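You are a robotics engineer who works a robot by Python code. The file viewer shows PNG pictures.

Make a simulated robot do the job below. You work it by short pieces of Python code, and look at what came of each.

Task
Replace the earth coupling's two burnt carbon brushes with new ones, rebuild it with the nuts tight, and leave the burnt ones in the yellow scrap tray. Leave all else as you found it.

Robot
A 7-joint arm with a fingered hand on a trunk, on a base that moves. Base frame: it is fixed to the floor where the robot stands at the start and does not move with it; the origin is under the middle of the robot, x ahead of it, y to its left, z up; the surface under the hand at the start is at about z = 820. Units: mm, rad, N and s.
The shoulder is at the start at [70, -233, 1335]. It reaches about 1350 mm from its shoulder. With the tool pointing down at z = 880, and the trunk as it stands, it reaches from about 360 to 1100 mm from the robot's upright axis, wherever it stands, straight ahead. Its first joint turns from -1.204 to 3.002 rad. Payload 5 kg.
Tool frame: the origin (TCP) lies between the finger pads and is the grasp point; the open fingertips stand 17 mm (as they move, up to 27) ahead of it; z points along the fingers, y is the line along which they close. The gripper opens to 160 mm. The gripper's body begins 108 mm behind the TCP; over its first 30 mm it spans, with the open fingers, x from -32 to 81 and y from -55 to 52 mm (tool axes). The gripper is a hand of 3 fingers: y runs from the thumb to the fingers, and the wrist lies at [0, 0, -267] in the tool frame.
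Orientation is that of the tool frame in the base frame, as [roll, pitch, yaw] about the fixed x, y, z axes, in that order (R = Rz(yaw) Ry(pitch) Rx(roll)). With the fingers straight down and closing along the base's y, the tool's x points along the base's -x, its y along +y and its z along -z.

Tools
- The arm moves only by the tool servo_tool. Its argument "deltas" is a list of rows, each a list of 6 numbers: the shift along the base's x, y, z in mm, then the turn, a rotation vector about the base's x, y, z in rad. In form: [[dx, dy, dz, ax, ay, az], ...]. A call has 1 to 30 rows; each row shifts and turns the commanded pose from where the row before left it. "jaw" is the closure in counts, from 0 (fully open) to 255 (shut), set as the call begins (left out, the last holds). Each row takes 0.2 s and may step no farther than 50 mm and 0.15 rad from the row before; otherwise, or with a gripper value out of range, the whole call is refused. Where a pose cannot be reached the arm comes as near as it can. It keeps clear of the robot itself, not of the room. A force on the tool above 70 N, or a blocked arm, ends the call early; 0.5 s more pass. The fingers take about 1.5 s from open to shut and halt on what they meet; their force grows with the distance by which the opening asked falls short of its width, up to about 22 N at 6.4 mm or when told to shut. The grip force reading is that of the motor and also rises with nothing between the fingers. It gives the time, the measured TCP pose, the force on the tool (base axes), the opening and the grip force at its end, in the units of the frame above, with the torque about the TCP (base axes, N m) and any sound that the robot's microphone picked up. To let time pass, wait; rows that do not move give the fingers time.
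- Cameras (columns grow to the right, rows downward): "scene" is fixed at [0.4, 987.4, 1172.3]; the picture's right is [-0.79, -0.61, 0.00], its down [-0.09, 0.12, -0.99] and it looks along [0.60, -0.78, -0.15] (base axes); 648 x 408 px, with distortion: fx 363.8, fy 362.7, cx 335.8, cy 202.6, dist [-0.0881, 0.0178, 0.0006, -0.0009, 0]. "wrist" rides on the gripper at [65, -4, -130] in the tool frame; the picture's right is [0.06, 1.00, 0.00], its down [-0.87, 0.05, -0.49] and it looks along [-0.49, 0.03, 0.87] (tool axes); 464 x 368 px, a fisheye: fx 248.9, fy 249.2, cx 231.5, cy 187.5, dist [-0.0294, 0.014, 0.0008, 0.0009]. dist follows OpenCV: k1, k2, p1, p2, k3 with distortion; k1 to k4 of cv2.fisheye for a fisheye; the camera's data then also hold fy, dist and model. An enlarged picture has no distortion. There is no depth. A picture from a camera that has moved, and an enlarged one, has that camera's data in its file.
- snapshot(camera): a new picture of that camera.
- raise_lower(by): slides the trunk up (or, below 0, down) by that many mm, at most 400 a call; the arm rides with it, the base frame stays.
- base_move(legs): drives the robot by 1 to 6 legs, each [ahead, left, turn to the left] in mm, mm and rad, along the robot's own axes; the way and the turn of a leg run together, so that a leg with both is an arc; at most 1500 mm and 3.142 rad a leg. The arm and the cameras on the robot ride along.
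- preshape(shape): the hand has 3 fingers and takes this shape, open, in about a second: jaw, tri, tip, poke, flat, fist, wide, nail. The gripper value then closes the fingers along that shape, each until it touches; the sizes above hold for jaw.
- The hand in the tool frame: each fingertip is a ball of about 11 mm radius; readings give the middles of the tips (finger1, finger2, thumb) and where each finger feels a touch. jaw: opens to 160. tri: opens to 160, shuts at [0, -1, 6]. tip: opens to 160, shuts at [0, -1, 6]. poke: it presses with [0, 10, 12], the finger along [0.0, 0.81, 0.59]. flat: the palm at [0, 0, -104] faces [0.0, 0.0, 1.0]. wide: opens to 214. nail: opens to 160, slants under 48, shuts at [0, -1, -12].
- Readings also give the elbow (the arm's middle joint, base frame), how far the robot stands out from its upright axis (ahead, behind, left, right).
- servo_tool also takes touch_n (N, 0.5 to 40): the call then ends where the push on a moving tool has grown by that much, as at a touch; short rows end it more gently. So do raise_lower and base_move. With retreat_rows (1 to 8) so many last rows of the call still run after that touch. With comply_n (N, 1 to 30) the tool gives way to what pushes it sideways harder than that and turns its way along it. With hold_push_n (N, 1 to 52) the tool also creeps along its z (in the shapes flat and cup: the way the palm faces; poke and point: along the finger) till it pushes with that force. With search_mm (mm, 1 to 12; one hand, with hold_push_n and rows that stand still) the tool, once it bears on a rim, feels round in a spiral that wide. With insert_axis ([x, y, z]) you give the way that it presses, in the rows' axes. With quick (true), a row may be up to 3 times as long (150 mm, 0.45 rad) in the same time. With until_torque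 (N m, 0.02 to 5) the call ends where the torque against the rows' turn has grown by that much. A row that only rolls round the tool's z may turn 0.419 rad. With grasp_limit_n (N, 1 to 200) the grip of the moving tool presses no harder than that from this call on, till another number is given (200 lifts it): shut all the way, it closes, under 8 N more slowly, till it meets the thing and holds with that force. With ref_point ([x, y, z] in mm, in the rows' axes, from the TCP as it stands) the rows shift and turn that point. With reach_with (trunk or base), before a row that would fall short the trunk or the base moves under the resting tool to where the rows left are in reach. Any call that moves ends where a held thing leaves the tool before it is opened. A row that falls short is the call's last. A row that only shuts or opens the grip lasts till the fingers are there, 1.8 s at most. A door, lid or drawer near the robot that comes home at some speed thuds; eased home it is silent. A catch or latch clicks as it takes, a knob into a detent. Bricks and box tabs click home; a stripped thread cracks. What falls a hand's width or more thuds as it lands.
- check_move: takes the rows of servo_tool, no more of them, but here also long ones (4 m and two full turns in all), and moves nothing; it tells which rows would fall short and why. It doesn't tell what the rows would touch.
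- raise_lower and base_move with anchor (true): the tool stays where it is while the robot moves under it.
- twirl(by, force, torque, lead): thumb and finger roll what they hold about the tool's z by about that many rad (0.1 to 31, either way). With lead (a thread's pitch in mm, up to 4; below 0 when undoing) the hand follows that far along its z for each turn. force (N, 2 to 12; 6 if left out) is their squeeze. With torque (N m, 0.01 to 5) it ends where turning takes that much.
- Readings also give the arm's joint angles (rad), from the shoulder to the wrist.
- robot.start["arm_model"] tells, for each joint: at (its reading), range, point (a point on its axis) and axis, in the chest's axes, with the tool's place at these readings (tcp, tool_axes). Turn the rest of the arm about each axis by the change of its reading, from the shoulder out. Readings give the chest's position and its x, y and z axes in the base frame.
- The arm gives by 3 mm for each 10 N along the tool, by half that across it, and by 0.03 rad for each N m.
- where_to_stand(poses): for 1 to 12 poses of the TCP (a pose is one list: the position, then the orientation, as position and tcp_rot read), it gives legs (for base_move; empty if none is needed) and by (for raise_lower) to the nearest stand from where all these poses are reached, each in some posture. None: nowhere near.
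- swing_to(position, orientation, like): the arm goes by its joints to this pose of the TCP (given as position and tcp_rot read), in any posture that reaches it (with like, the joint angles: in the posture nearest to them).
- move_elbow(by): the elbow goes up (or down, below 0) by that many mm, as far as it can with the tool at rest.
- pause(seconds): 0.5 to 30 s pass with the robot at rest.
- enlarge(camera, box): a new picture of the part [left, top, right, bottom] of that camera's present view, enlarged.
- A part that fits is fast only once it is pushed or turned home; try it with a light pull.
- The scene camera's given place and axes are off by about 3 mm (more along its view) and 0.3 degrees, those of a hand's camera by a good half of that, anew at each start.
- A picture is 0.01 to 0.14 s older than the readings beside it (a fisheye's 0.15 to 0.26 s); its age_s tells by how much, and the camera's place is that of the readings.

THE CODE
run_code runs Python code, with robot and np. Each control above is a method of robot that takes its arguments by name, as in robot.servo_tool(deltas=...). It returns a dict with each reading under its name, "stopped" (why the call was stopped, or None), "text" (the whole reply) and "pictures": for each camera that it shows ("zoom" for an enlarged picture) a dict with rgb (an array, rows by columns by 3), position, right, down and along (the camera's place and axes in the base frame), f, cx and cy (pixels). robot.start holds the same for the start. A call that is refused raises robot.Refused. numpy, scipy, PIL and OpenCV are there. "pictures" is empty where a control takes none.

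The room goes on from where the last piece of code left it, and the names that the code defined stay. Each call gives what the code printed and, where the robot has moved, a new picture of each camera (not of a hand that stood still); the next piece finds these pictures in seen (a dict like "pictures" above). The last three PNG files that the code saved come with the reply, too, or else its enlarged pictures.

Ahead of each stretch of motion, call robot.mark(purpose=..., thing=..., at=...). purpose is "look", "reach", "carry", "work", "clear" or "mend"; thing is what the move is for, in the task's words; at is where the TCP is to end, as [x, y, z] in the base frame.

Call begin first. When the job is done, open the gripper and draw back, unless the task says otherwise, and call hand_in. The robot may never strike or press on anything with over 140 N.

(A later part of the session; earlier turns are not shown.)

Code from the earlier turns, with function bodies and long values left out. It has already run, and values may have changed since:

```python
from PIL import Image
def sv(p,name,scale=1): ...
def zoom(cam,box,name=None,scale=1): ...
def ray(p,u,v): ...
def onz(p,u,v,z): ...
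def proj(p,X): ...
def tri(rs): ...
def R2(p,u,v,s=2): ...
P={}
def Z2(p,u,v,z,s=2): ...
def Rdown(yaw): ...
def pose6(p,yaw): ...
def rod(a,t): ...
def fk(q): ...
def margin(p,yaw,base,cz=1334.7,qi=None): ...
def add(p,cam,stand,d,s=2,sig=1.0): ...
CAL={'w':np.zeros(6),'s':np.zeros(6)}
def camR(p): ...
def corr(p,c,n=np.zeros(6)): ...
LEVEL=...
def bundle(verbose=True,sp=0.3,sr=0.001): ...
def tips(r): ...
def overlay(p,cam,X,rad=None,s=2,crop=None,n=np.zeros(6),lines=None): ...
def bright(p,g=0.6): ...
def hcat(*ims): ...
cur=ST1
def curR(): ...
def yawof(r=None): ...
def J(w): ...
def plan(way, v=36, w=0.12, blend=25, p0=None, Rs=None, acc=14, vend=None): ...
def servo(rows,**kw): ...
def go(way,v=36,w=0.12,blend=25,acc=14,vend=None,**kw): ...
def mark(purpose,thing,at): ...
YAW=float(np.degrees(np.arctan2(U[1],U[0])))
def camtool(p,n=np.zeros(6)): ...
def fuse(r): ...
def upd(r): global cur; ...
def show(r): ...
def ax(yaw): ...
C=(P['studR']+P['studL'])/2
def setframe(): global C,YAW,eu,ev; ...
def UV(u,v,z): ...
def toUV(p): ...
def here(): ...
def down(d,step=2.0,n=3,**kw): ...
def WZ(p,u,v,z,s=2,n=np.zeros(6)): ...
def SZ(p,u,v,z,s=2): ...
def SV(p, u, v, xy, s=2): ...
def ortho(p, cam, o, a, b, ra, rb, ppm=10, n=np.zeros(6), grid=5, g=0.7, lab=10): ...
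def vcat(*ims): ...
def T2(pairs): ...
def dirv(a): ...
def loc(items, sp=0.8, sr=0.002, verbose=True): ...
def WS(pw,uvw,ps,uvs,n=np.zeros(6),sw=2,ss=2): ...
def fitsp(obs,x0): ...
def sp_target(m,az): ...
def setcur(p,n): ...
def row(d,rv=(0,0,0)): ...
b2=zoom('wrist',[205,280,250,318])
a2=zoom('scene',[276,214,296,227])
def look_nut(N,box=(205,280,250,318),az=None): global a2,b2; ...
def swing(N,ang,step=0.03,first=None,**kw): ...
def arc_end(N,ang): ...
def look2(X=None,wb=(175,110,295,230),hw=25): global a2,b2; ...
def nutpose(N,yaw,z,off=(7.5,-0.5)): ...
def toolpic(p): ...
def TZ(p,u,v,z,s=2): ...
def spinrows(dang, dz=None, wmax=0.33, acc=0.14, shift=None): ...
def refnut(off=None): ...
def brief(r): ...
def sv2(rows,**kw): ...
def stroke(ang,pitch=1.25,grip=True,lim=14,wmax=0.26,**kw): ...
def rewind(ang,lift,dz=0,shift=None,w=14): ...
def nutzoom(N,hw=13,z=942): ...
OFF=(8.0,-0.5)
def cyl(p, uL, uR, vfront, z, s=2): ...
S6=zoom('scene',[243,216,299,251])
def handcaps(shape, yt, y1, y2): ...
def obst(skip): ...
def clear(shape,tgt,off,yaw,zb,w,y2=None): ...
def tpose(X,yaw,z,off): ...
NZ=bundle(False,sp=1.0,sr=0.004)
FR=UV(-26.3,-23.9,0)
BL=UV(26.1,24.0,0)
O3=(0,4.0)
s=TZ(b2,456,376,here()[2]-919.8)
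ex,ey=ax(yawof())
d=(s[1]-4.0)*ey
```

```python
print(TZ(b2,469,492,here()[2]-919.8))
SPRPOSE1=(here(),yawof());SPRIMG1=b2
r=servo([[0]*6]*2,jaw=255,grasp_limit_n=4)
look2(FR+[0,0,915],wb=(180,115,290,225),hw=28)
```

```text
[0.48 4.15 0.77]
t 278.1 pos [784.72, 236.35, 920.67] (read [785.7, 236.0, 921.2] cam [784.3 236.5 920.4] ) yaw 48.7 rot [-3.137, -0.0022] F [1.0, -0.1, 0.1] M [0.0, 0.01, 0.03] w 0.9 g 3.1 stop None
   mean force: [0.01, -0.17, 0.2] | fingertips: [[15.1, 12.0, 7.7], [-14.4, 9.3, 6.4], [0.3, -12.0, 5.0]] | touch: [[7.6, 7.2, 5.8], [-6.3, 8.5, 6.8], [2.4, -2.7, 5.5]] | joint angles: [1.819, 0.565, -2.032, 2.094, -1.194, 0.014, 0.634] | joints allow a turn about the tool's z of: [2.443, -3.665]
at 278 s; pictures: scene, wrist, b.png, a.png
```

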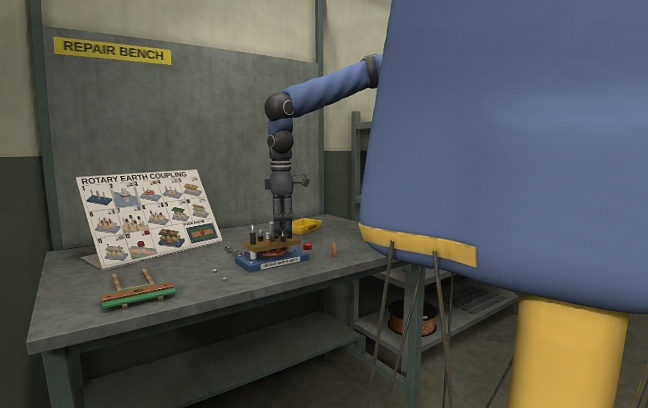

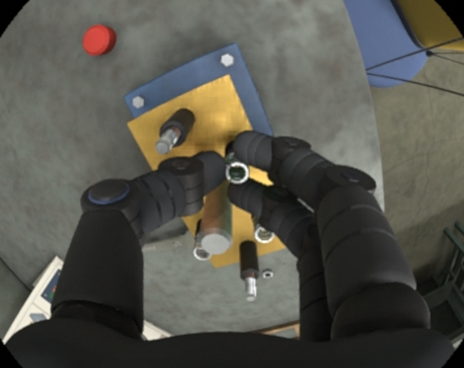

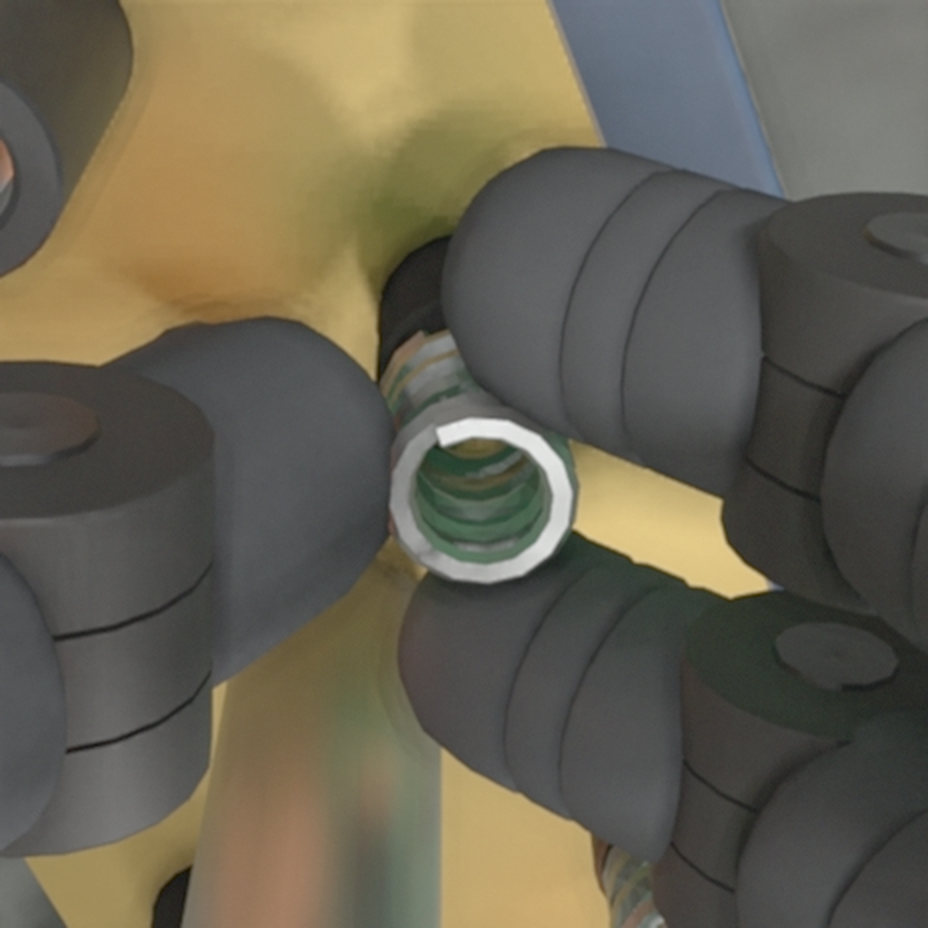

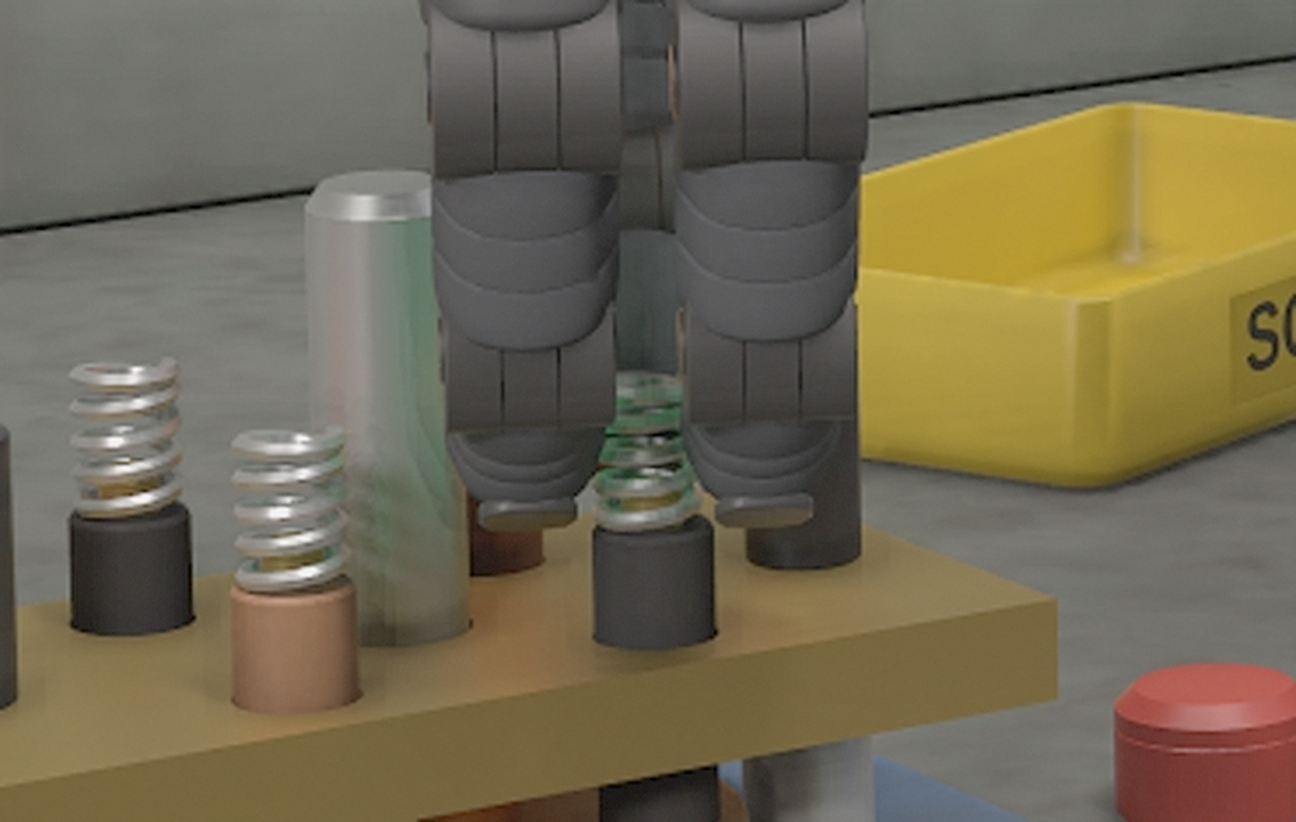

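```python
mark('carry','front spring',here()+[0,0,24])
r=servo([[0,0,2,0,0,0],[0,0,3,0,0,0],[0,0,5,0,0,0],[0,0,7,0,0,0],[0,0,7,0,0,0]])
look2(FR+[0,0,920],wb=(180,115,290,225),hw=28)
```

```text
t 279.7 pos [783.95, 234.61, 944.12] (read [784.8, 233.9, 944.5] cam [783.6 234.9 944. ] ) yaw 48.7 rot [-3.1366, -0.0019] F [-0.1, 0.0, -0.6] M [-0.01, -0.01, 0.01] w 0.0 g 4.4 stop None
   fingertips: [[15.4, 10.9, 7.0], [-14.4, 9.3, 6.4], [0.3, -12.0, 5.0]] | touch: [[8.0, 6.9, 7.0], [-5.8, 8.6, 5.1], [2.0, -2.4, 4.0]] | joint angles: [1.854, 0.571, -2.021, 2.108, -1.208, 0.051, 0.642] | joints allow a turn about the tool's z of: [2.269, -3.665]
at 280 s; pictures: scene, wrist, b.png, a.png
```

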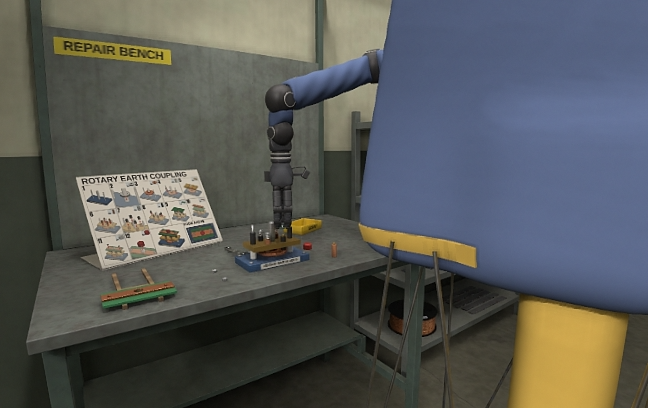

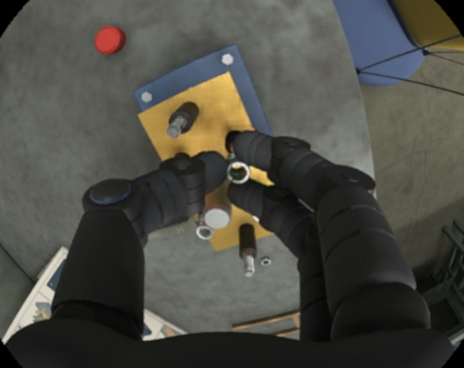

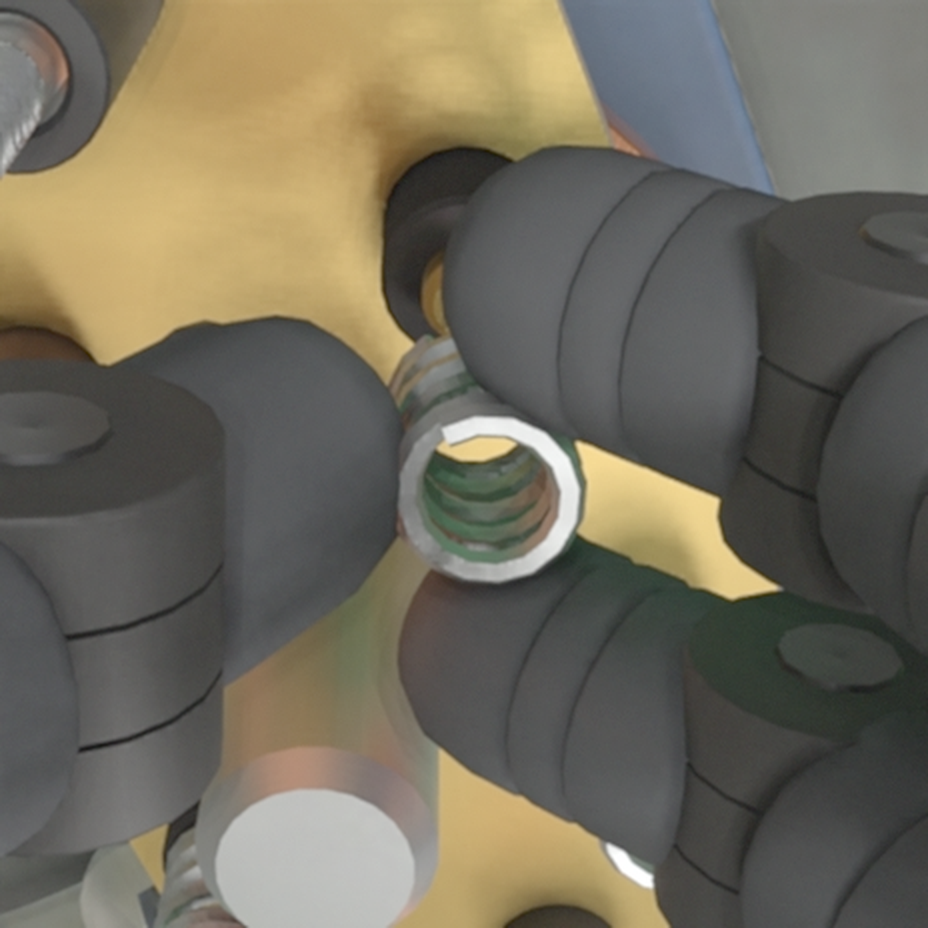

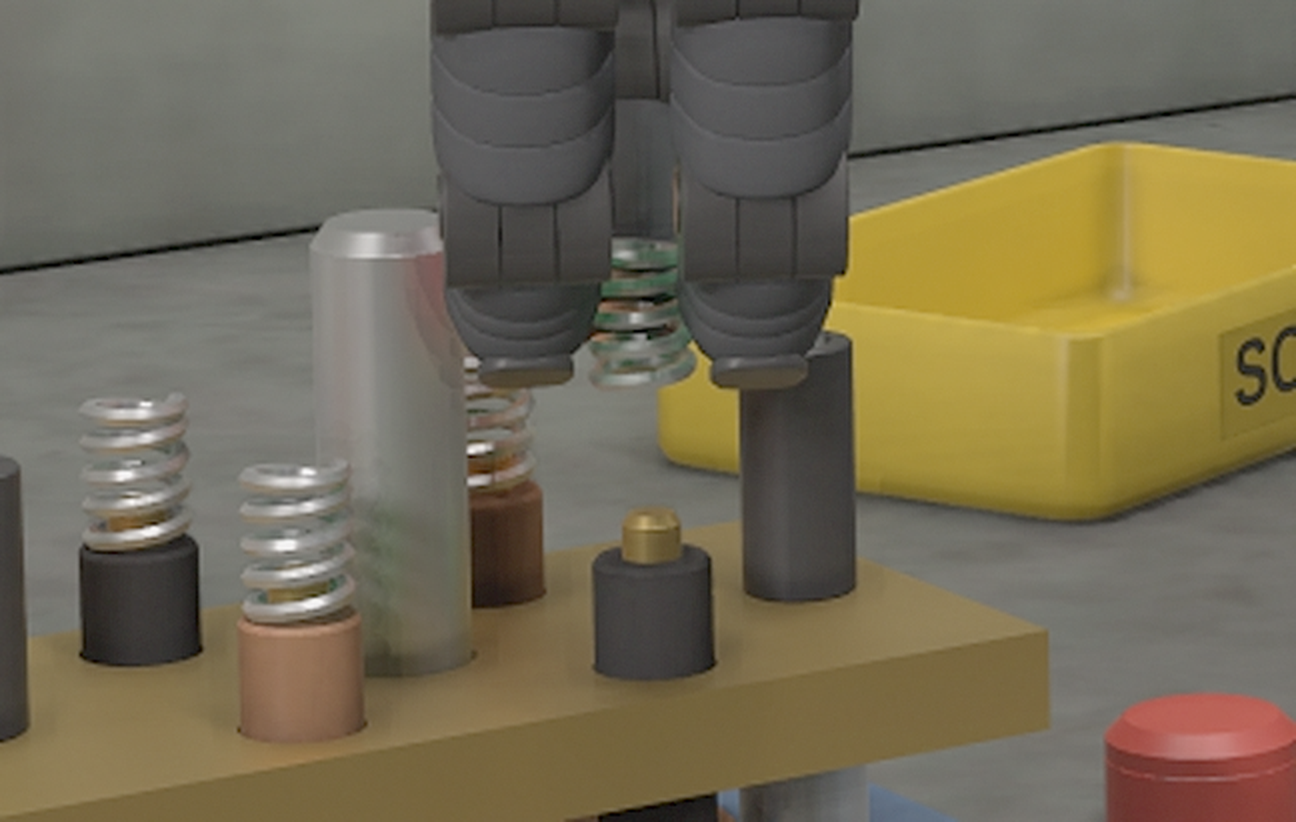

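```python
SP1=UV(-142,-12,0)
T=tpose(SP1,49,846,(0,5.5))
mark('carry','front spring',T-[0,0,7])
r=go([(here()+[0,0,36],49),(T+[0,0,134],49),(T,49)],v=28,acc=8,vend=7,blend=40)
look2(SP1+[0,0,838],wb=(180,115,290,225),hw=28);Image.open('a.png').save('c.png')
r=down(11,1.2,2)
look2(SP1+[0,0,838],wb=(180,115,290,225),hw=28)
```

```text
t 282.7 pos [764.52, 120.05, 845.79] (read [766.5, 119.1, 844.8] cam [763.7 120.5 846.2] ) yaw 49.2 rot [3.1399, -0.002] F [-0.7, 0.8, -0.5] M [-0.02, 0.01, -0.01] w 0.0 g 4.5 stop None
   fingertips: [[15.4, 10.9, 7.0], [-14.4, 9.3, 6.4], [0.3, -12.0, 5.0]] | touch: [[8.7, 6.6, 6.5], [-5.6, 7.8, 6.1], [1.3, -1.7, 5.4]] | joint angles: [1.756, 0.766, -2.135, 2.112, -1.131, -0.106, 0.424] | joints allow a turn about the tool's z of: [2.618, -3.491]
t 285.1 pos [765.0, 119.97, 839.04] (read [766.4, 119.3, 838.8] cam [764.4 120.3 839.1] ) yaw 49.3 rot [3.1399, -0.0006] F [0.1, 0.4, -0.1] M [-0.01, 0.01, -0.03] w 0.0 g 3.9 stop stopped in row 9: the force on the tool changed by as much as was asked; the commanded pose now lies on the row's line, as far along as the tool got
   fingertips: [[15.4, 10.9, 7.0], [-14.4, 9.3, 6.4], [0.3, -12.0, 5.0]] | touch: [[7.5, 6.3, 7.4], [-6.1, 8.2, 6.4], [2.0, -2.1, 5.0]] | joint angles: [1.745, 0.764, -2.135, 2.107, -1.126, -0.115, 0.421] | joints allow a turn about the tool's z of: [2.618, -3.491] | stopped in row 9: the force on the tool changed by as much as was asked; the commanded pose now lies on the row's line, as far along as the tool got
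at 285 s; pictures: scene, wrist, c.png, b.png, a.png
```

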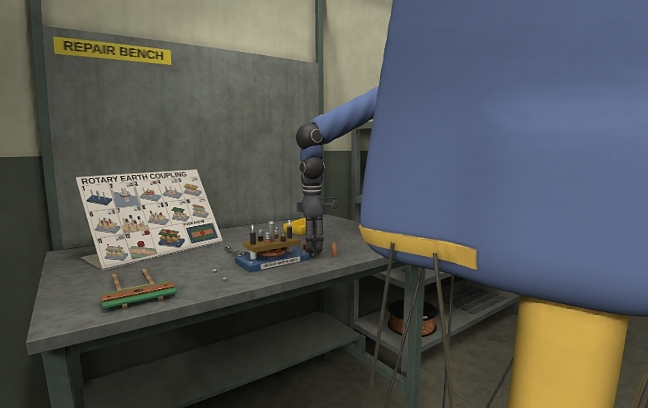

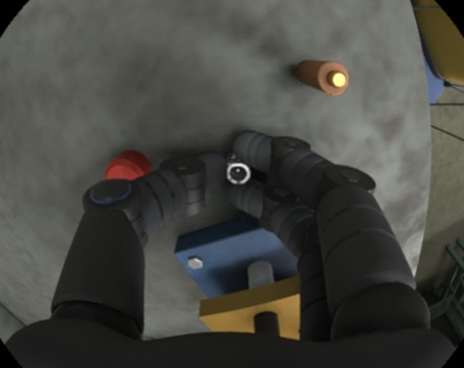

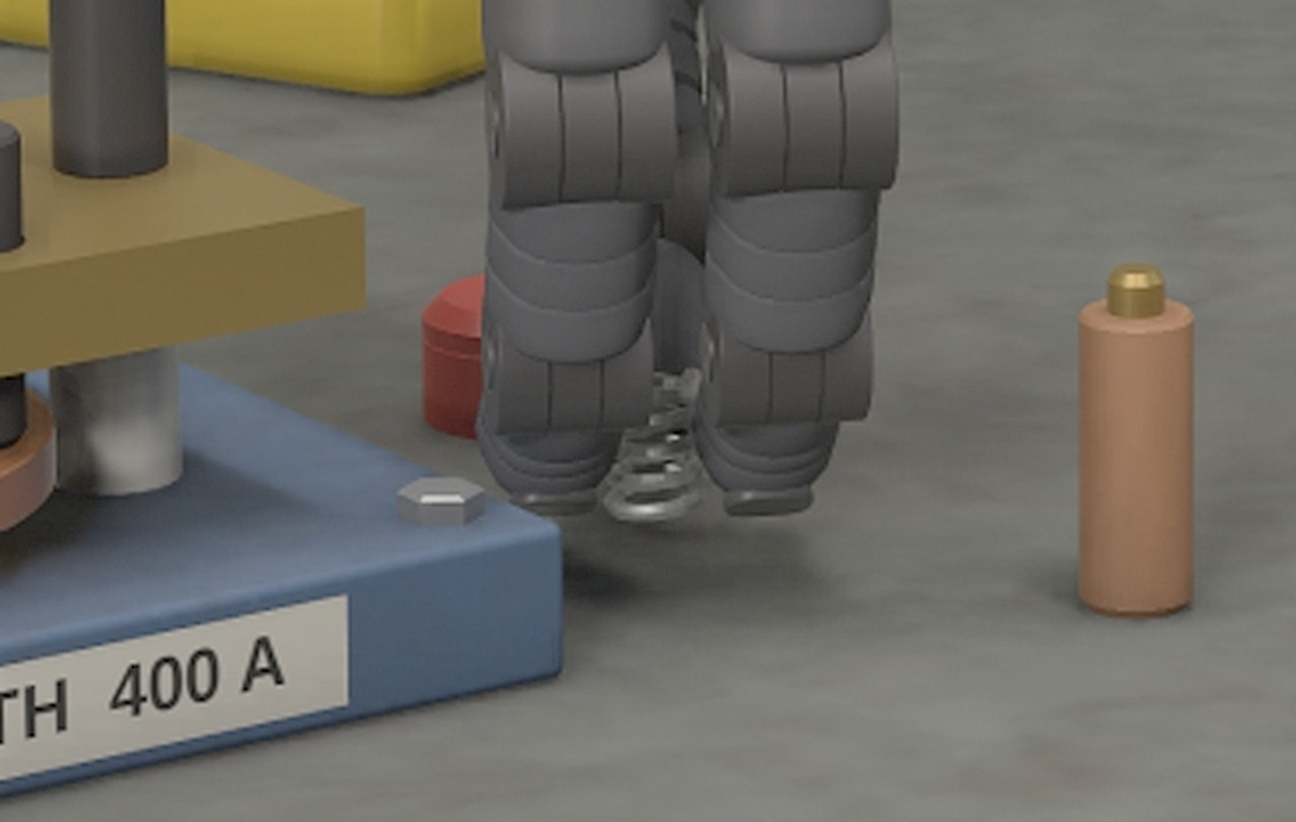

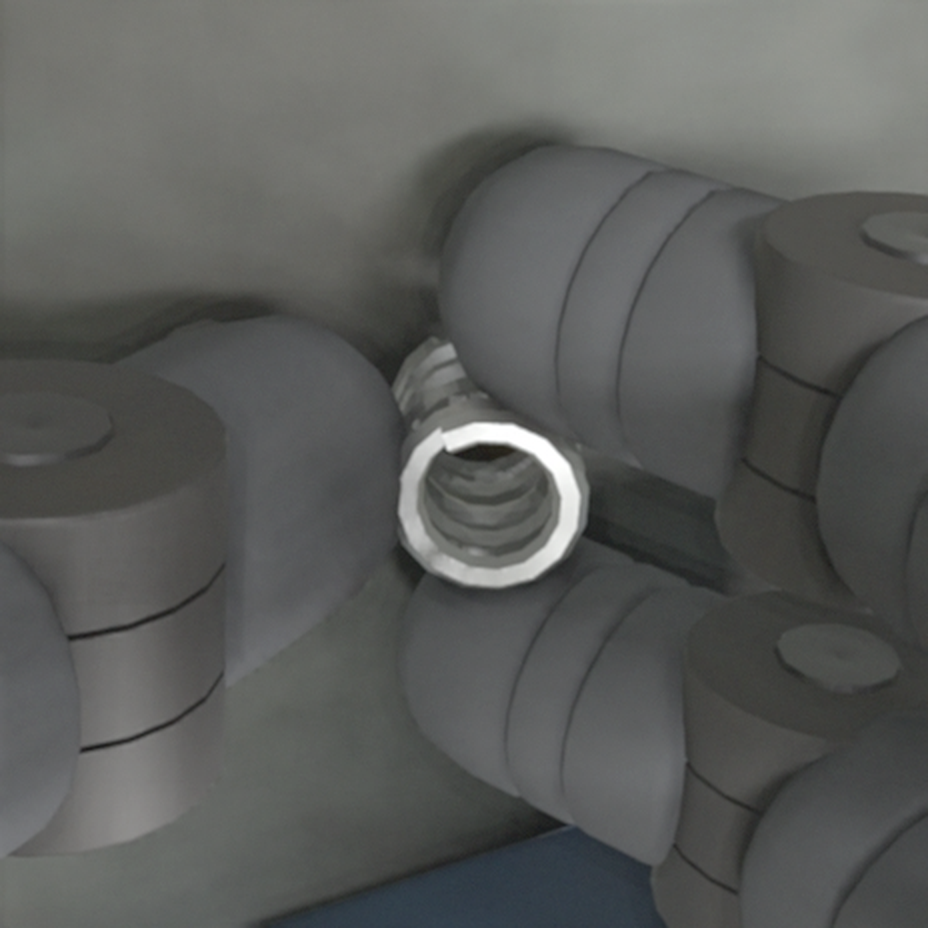

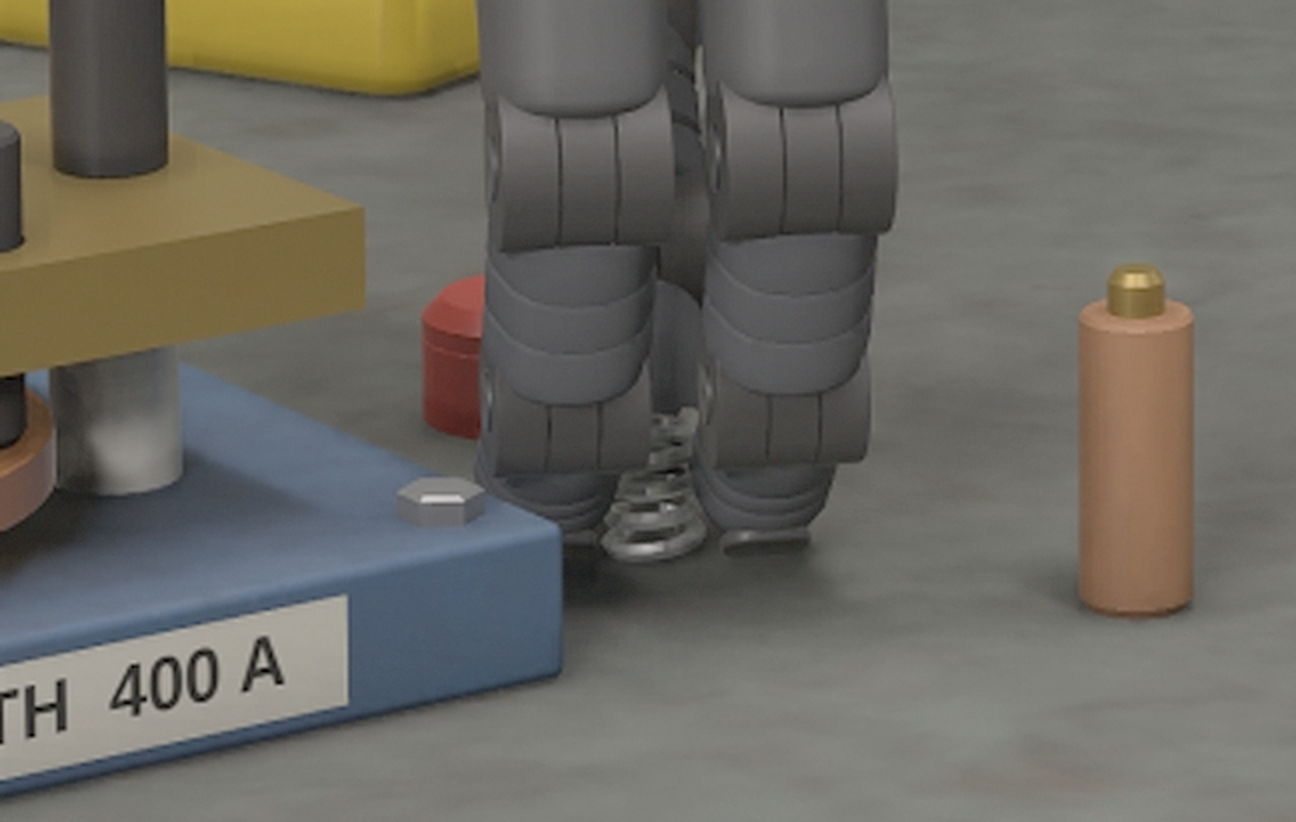

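```python
print(here(), yawof())
print({k:np.round(v,1).tolist() for k,v in P.items()})
```

```text
[765.   119.97 839.04] 49.30832693065921
{'studR': [793.0, 196.7, 944.1], 'studL': [826.3, 316.3, 944.1], 'cap': [809.2, 255.7, 952.4], 'boltFR': [745.4, 182.5, 845.8], 'greenFR': [750.6, 192.2, 926.9], 'greenFL': [791.9, 342.4, 926.9], 'cuFR': [772.8, 186.1, 931.8], 'cuFL': [813.9, 336.5, 931.8], 'baseFR': [730.6, 175.1, 841.2], 'baseFL': [783.4, 367.1, 841.2], 'amberFR': [750.2, 191.9, 886.0], 'amberFL': [791.8, 342.3, 886.0], 'b1top': [689.9, 101.3, 868.3], 'b2bot': [568.4, -223.6, 820.4], 'boltBL': [873.7, 330.4, 845.8], 'boltBR': [826.2, 159.9, 845.8], 'boltFL': [792.4, 352.8, 845.8], 'cuBL': [846.3, 327.5, 931.8], 'cuBR': [804.8, 177.4, 931.8], 'greenBL': [868.6, 321.3, 926.9], 'greenBR': [827.0, 171.0, 926.9], 'rABi': [1028.4, 561.6, 829.4], 'rABo': [1025.5, 552.3, 829.4], 'rAFi': [787.3, 628.5, 829.5], 'rAFo': [784.9, 619.4, 829.4], 'rBBi': [1045.4, 625.5, 829.4], 'rBBo': [1048.5, 635.2, 829.4], 'rBFi': [804.9, 692.7, 829.4], 'rBFo': [807.6, 701.8, 829.4], 'trayBR': [1083.4, -183.2, 854.5], 'f1_0': [783.4, 153.8, 1117.7], 'f1_1': [934.5, 514.9, 1116.7], 'f2_0': [812.6, 153.4, 1115.9], 'f2_1': [964.6, 515.0, 1115.7], 'th_0': [798.2, -28.2, 1117.9], 'th_1': [948.8, 332.7, 1117.0], 'greenFRu': [750.4, 192.4, 927.4], 'greenFLu': [791.8, 342.6, 927.4], 'greenBRu': [826.8, 171.1, 927.4], 'greenBLu': [868.4, 321.4, 927.5], 'cuFRu': [772.6, 186.3, 932.4], 'cuFLu': [813.8, 336.6, 932.3], 'cuBRu': [804.6, 177.6, 932.4], 'cuBLu': [846.1, 327.6, 932.4], 'shaft': [809.7, 256.4, 946.1], 'amberBL': [868.9, 321.4, 886.0], 'amberBR': [827.8, 170.5, 886.0], 'sBL': [839.8, 275.0, 919.4], 'sFR': [779.6, 237.4, 919.8]}
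at 285 s; pictures: none, as the robot has not moved
```

```python
print(FR,BL,SP1,SPRPOSE1,O3,OFF)
s0=robot.snapshot(camera='scene')['pictures']['scene'];sv(s0,'c.png',2)
look2(wb=(160,100,310,250))
```

```text
[779.58 237.57   0.  ] [839.79 275.19   0.  ] [759.99 122.92   0.  ] (array([784.64, 236.33, 920.57]), 48.74682829143102) (0, 4.0) (8.0, -0.5)
at 285 s; pictures: c.png, b.png, a.png
```

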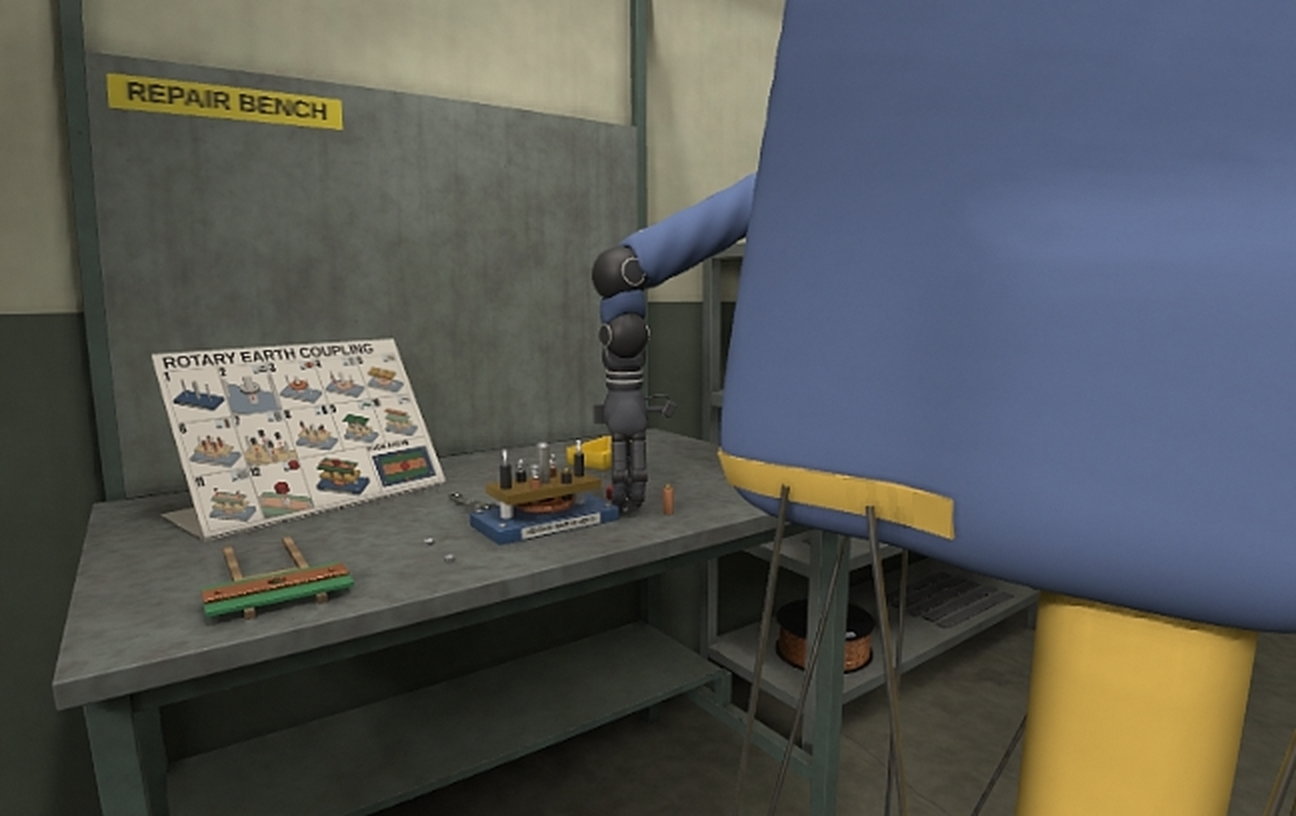

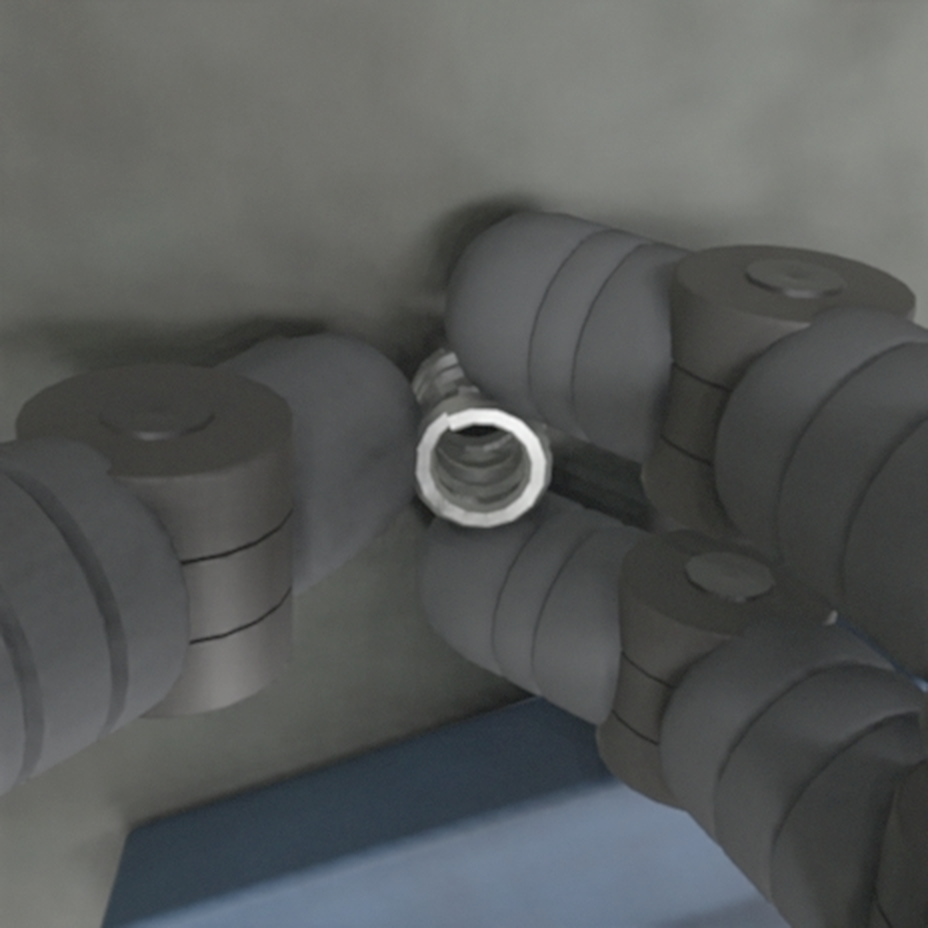

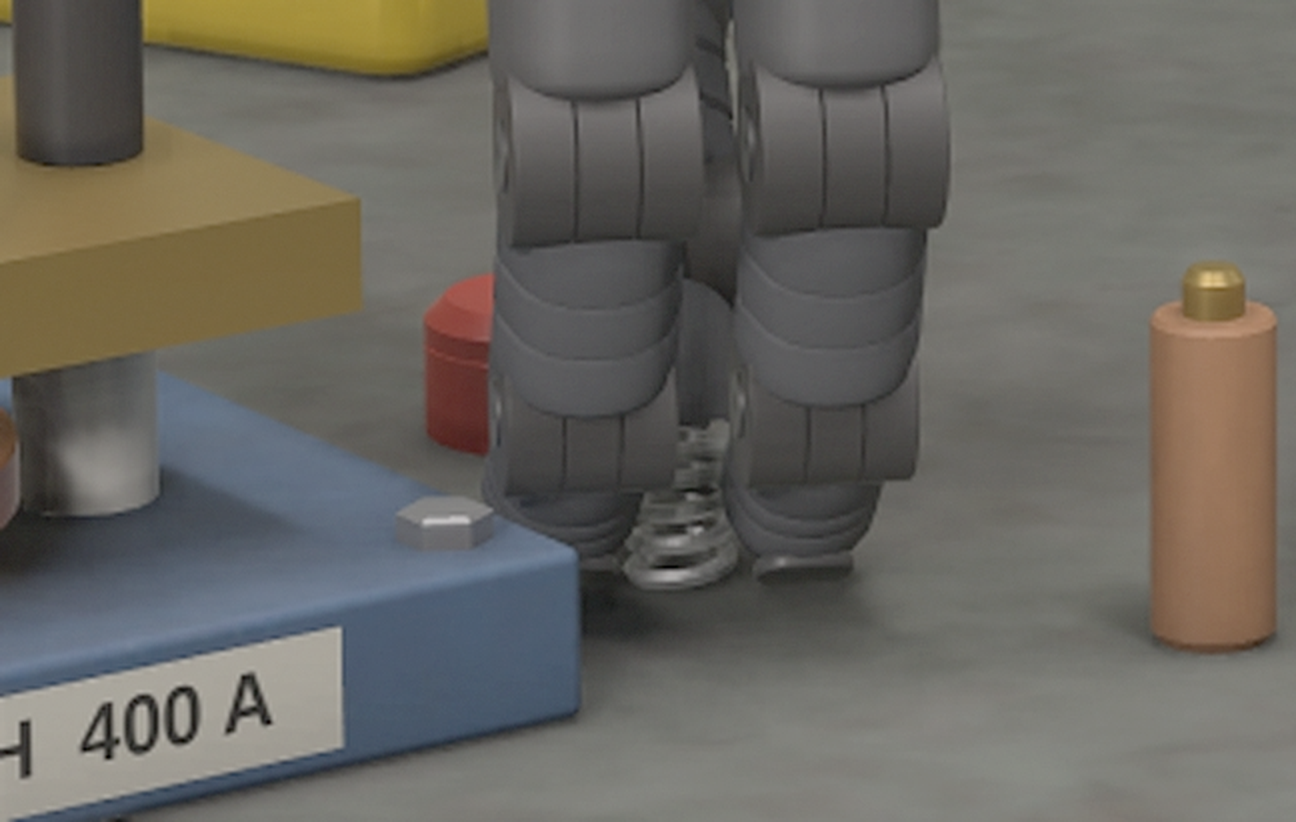

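```python
for z in (-2,0,2):
    print(z,TZ(b2,483,468,z), TZ(b2,416,466,z),TZ(b2,551,466,z))
for z in (17,18.7): print(z,TZ(b2,445,350,z),TZ(b2,412,385,z))
print('top',WS(b2,(483,468),a2,(706,425)))
print('bot',SZ(a2,680,570,821.5), SZ(a2,625,570,821.5),SZ(a2,738,565,821.5))
print(cur['text'])
print('brush',SZ(a2,1213,632,820.3),SV(a2,1213,263,P['b1top']),SV(a2,1213,320,P['b1top']))
```

```text
-2 [ 0.83  5.83 -2.  ] [ 0.65 -1.01 -2.  ] [ 1.47 12.74 -2.  ]
0 [-0.16  5.96  0.  ] [-0.34 -0.99  0.  ] [ 0.5  12.97  0.  ]
2 [-1.14  6.08  2.  ] [-1.33 -0.97  2.  ] [-0.48 13.2   2.  ]
17 [ 5.88  1.69 17.  ] [ 1.44 -1.79 17.  ]
18.7 [ 5.21  1.74 18.7 ] [ 0.71 -1.78 18.7 ]
top (array([757.93, 122.2 , 841.38]), [1.66, 1.66])
bot [759.3  123.67 821.5 ] [764.88 128.02 821.5 ] [754.85 117.42 821.5 ]
time_s: 285.1
position: [766.4, 119.3, 838.8]
tcp_rot: [3.139, 0.0, -2.283]
contact_force: [0.1, 0.4, -0.1]
moment: [-0.01, 0.01, -0.03]
width: 0.0
grip_force: 3.9
shape: jaw
fingertips: [[15.4, 10.9, 7.0], [-14.4, 9.3, 6.4], [0.3, -12.0, 5.0]]
touch: [[7.5, 6.3, 7.4], [-6.1, 8.2, 6.4], [2.0, -2.1, 5.0]]
joint angles: [1.745, 0.764, -2.135, 2.107, -1.126, -0.115, 0.421]
elbow: [643.4, -240.1, 1392.0]
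joints allow a turn about the tool's z of: [2.618, -3.491]
trunk travel left (down, up): [-726.0, 214.0]
robot x, y, heading: [150.9, 361.3, -0.005]
stands out: [691.0, 280.0, 280.0, 700.0]
chest position: [157.5, 354.0, 1335.4]
chest axes: [[1.0, -0.0027, -0.0043], [0.0027, 1.0, 0.0042], [0.0043, -0.0042, 1.0]]
stopped in row 9: the force on the tool changed by as much as was asked; the commanded pose now lies on the row's line, as far along as the tool got
brush [691.15  99.51 820.3 ] [  0.14 868.85] [  0.14 861.5 ]
at 285 s; pictures: none, as the robot has not moved
```

```python
SP1POSE=(here(),yawof());SP1IMG=b2
p=here();mark('clear','spring of the front-right brush',p+[0,0,30])
sv2([[0]*6,row([0,0,4]),row([0,0,8]),row([0,0,16])],jaw=J(14))
T=tpose(FR,48,945,(0,3.0));mark('reach','burnt carbon brush (front right)',T)
go([(np.r_[p[:2],975],48.5),(np.r_[T[:2],975],48),(T,48)],v=40,blend=30,jaw=J(15))
look2(X=np.r_[FR[:2],915],wb=(140,70,340,270),hw=40)
s=zoom('scene',[290,230,350,268]);sv(bright(s),'c.png',1.5)
```

```text
t 287.1 [764.6 119.1 866.5] yaw 49.2 F [-0.8, -0.1, -0.3] M [0.02, 0.01, 0.0] g 0.1 stop None | fingertips: [[14.4, 17.9, 6.0], [-15.1, 17.3, 7.2], [-0.2, -19.4, 5.6]]
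t 289.2 pos [782.29, 235.95, 946.24] (read [783.4, 236.2, 946.6] cam [781.8 235.8 946.1] ) yaw 48.3 rot [3.1409, 0.0018] F [0.5, -0.1, 0.4] M [-0.01, -0.02, -0.01] w 14.4 g 0.0 stop None
   fingertips: [[14.4, 17.9, 6.0], [-14.8, 17.8, 7.3], [0.5, -20.2, 5.1]] | joint angles: [1.852, 0.576, -2.007, 2.114, -1.213, 0.056, 0.651] | joints allow a turn about the tool's z of: [2.269, -3.665]
at 289 s; pictures: scene, wrist, b.png, a.png, c.png
```

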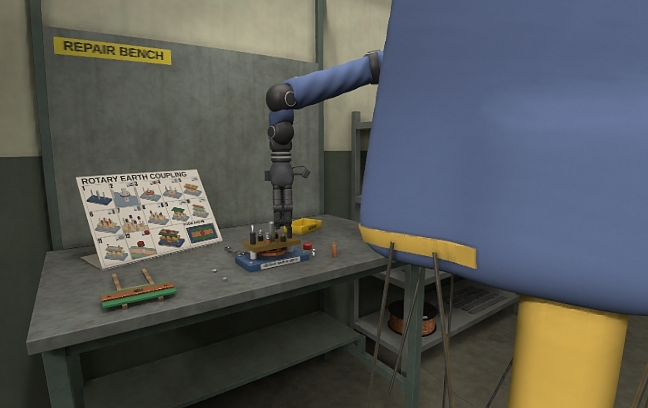

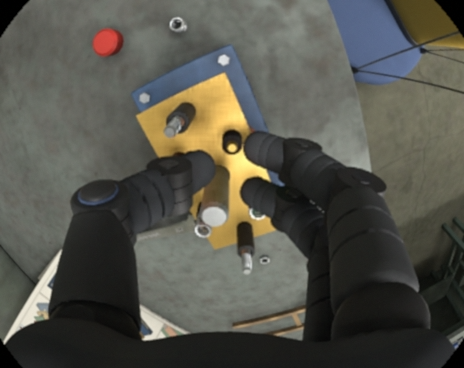

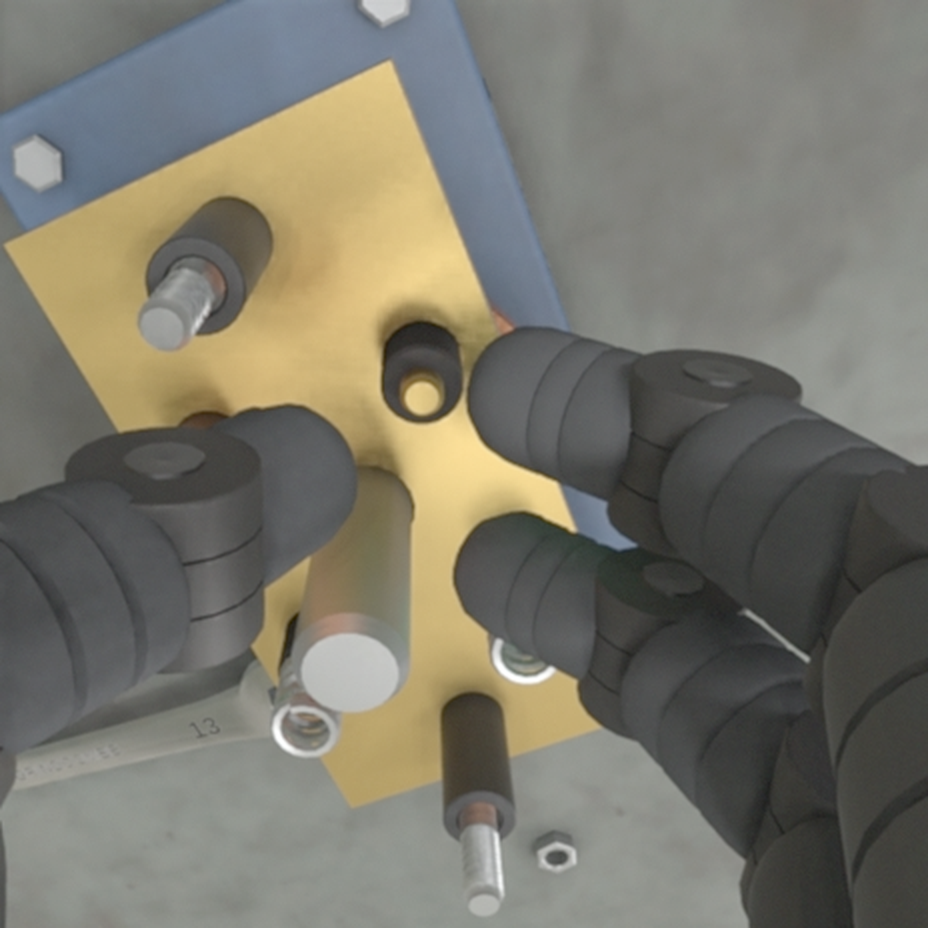

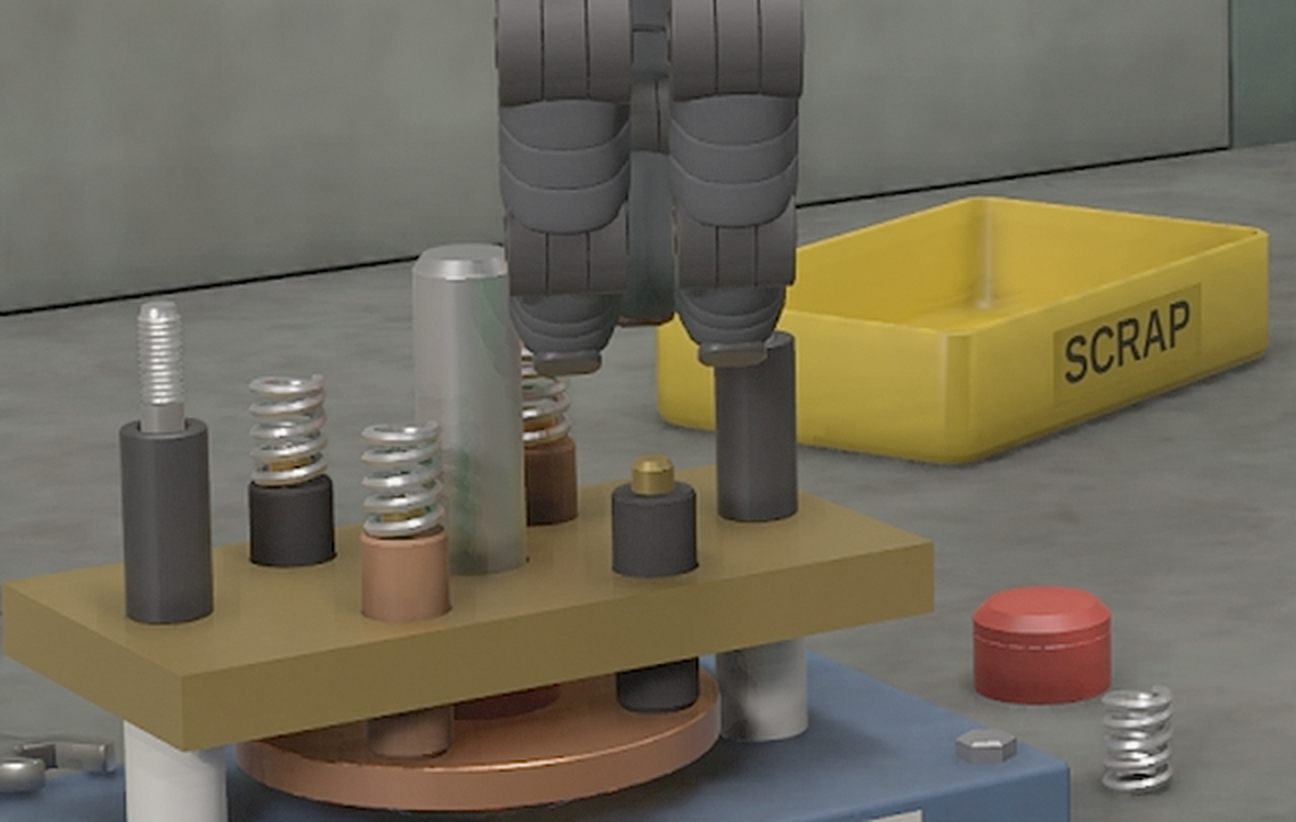

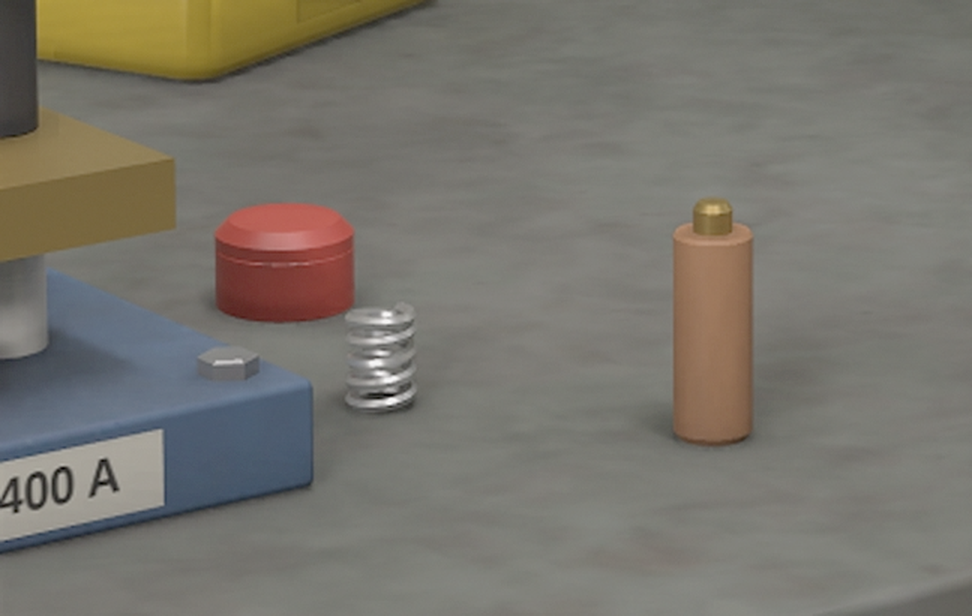

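```python
n=loc([(b2,{'studR':(162,326),'studL':(483,904),'shaft':(348,671),'amberFR':(391,61),'amberBR':(5,245),'amberBL':(353,807),'boltBR':(37,163)},2)])
setcur(b2,n);print(here(),yawof())
print('pin',WZ(b2,422,396,908,n=n),'body',WZ(b2,422,381,902,n=n),FR)
print('tool',TZ(b2,422,396,here()[2]-908))
print(WS(b2,(422,396),a2,(653,459),n=n))
print('spring',SZ(a2,1137,781,820.3),SP1)
FRH=b2;FRHa=a2;FRHPOSE=(here(),yawof())
for w in (12,13,14,15,16):
  print(w,[round(clear('jaw',(-26,-23.5),(0,o),48-74.4+74.4,899.7,w),2) for o in (2,3,4,5)])
```

```text
loc [-0.21  1.54  1.1  -1.72  0.39 -1.51] res [ 0.8  2.   0.  -0.6  0.6  0.6  0.1 -0.3 -1.1 -0.5 -1.   0.2  0.3 -1.2]
[781.64 237.1  947.07] 48.2181386920517
pin [779.17 237.33 908.  ] body [778.7  236.77 902.  ] [779.58 237.57   0.  ]
tool [ 1.46  2.01 39.07]
(array([779.51, 237.75, 906.79]), [0.09, 0.09])
spring [757.79 124.28 820.3 ] [759.99 122.92   0.  ]
12 [np.float64(1.56), np.float64(1.49), np.float64(1.45), np.float64(1.42)]
13 [np.float64(1.52), np.float64(1.48), np.float64(1.43), np.float64(1.39)]
14 [np.float64(1.49), np.float64(1.45), np.float64(1.42), np.float64(1.32)]
15 [np.float64(1.48), np.float64(1.43), np.float64(1.39), np.float64(1.26)]
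16 [np.float64(1.45), np.float64(1.42), np.float64(1.32), np.float64(1.21)]
at 289 s; pictures: none, as the robot has not moved
```

```python
for nm,(u,v) in dict(pin=(653,459),top=(653,490),left=(612,492),right=(696,492),plate=(655,566),ring=(657,702)).items(): print(nm,SV(a2,u,v,FR))
FR=np.array([779.4,237.5,0])
T=tpose(FR,48.2,908,(0,3.0));mark('reach','burnt carbon brush (front right)',T-[0,0,2.5])
p=here()
r=go([(np.r_[T[:2],937],48.2),(T,48.2)],v=5,blend=5,acc=3,touch_n=2.5)
look2(X=np.r_[FR[:2],905],wb=(175,110,295,230),hw=25)
```

```text
pin [ -0.16 906.78]
top [ -0.28 900.73]
left [ -8.   900.63]
right [  7.81 900.06]
plate [ -0.22 885.85]
ring [ -0.39 859.09]
t 291.5 pos [781.77, 235.35, 907.15] (read [783.9, 235.7, 907.6] cam [780.9 235.2 907. ] ) yaw 48.3 rot [3.1404, 0.0017] F [0.3, -0.1, -0.2] M [-0.03, 0.04, 0.01] w 14.4 g 0.1 stop None
   fingertips: [[14.4, 17.9, 6.0], [-14.8, 17.8, 7.3], [0.5, -20.2, 5.1]] | joint angles: [1.805, 0.569, -2.039, 2.094, -1.18, 0.0, 0.635] | joints allow a turn about the tool's z of: [2.269, -3.665]
at 291 s; pictures: scene, wrist, b.png, a.png
```

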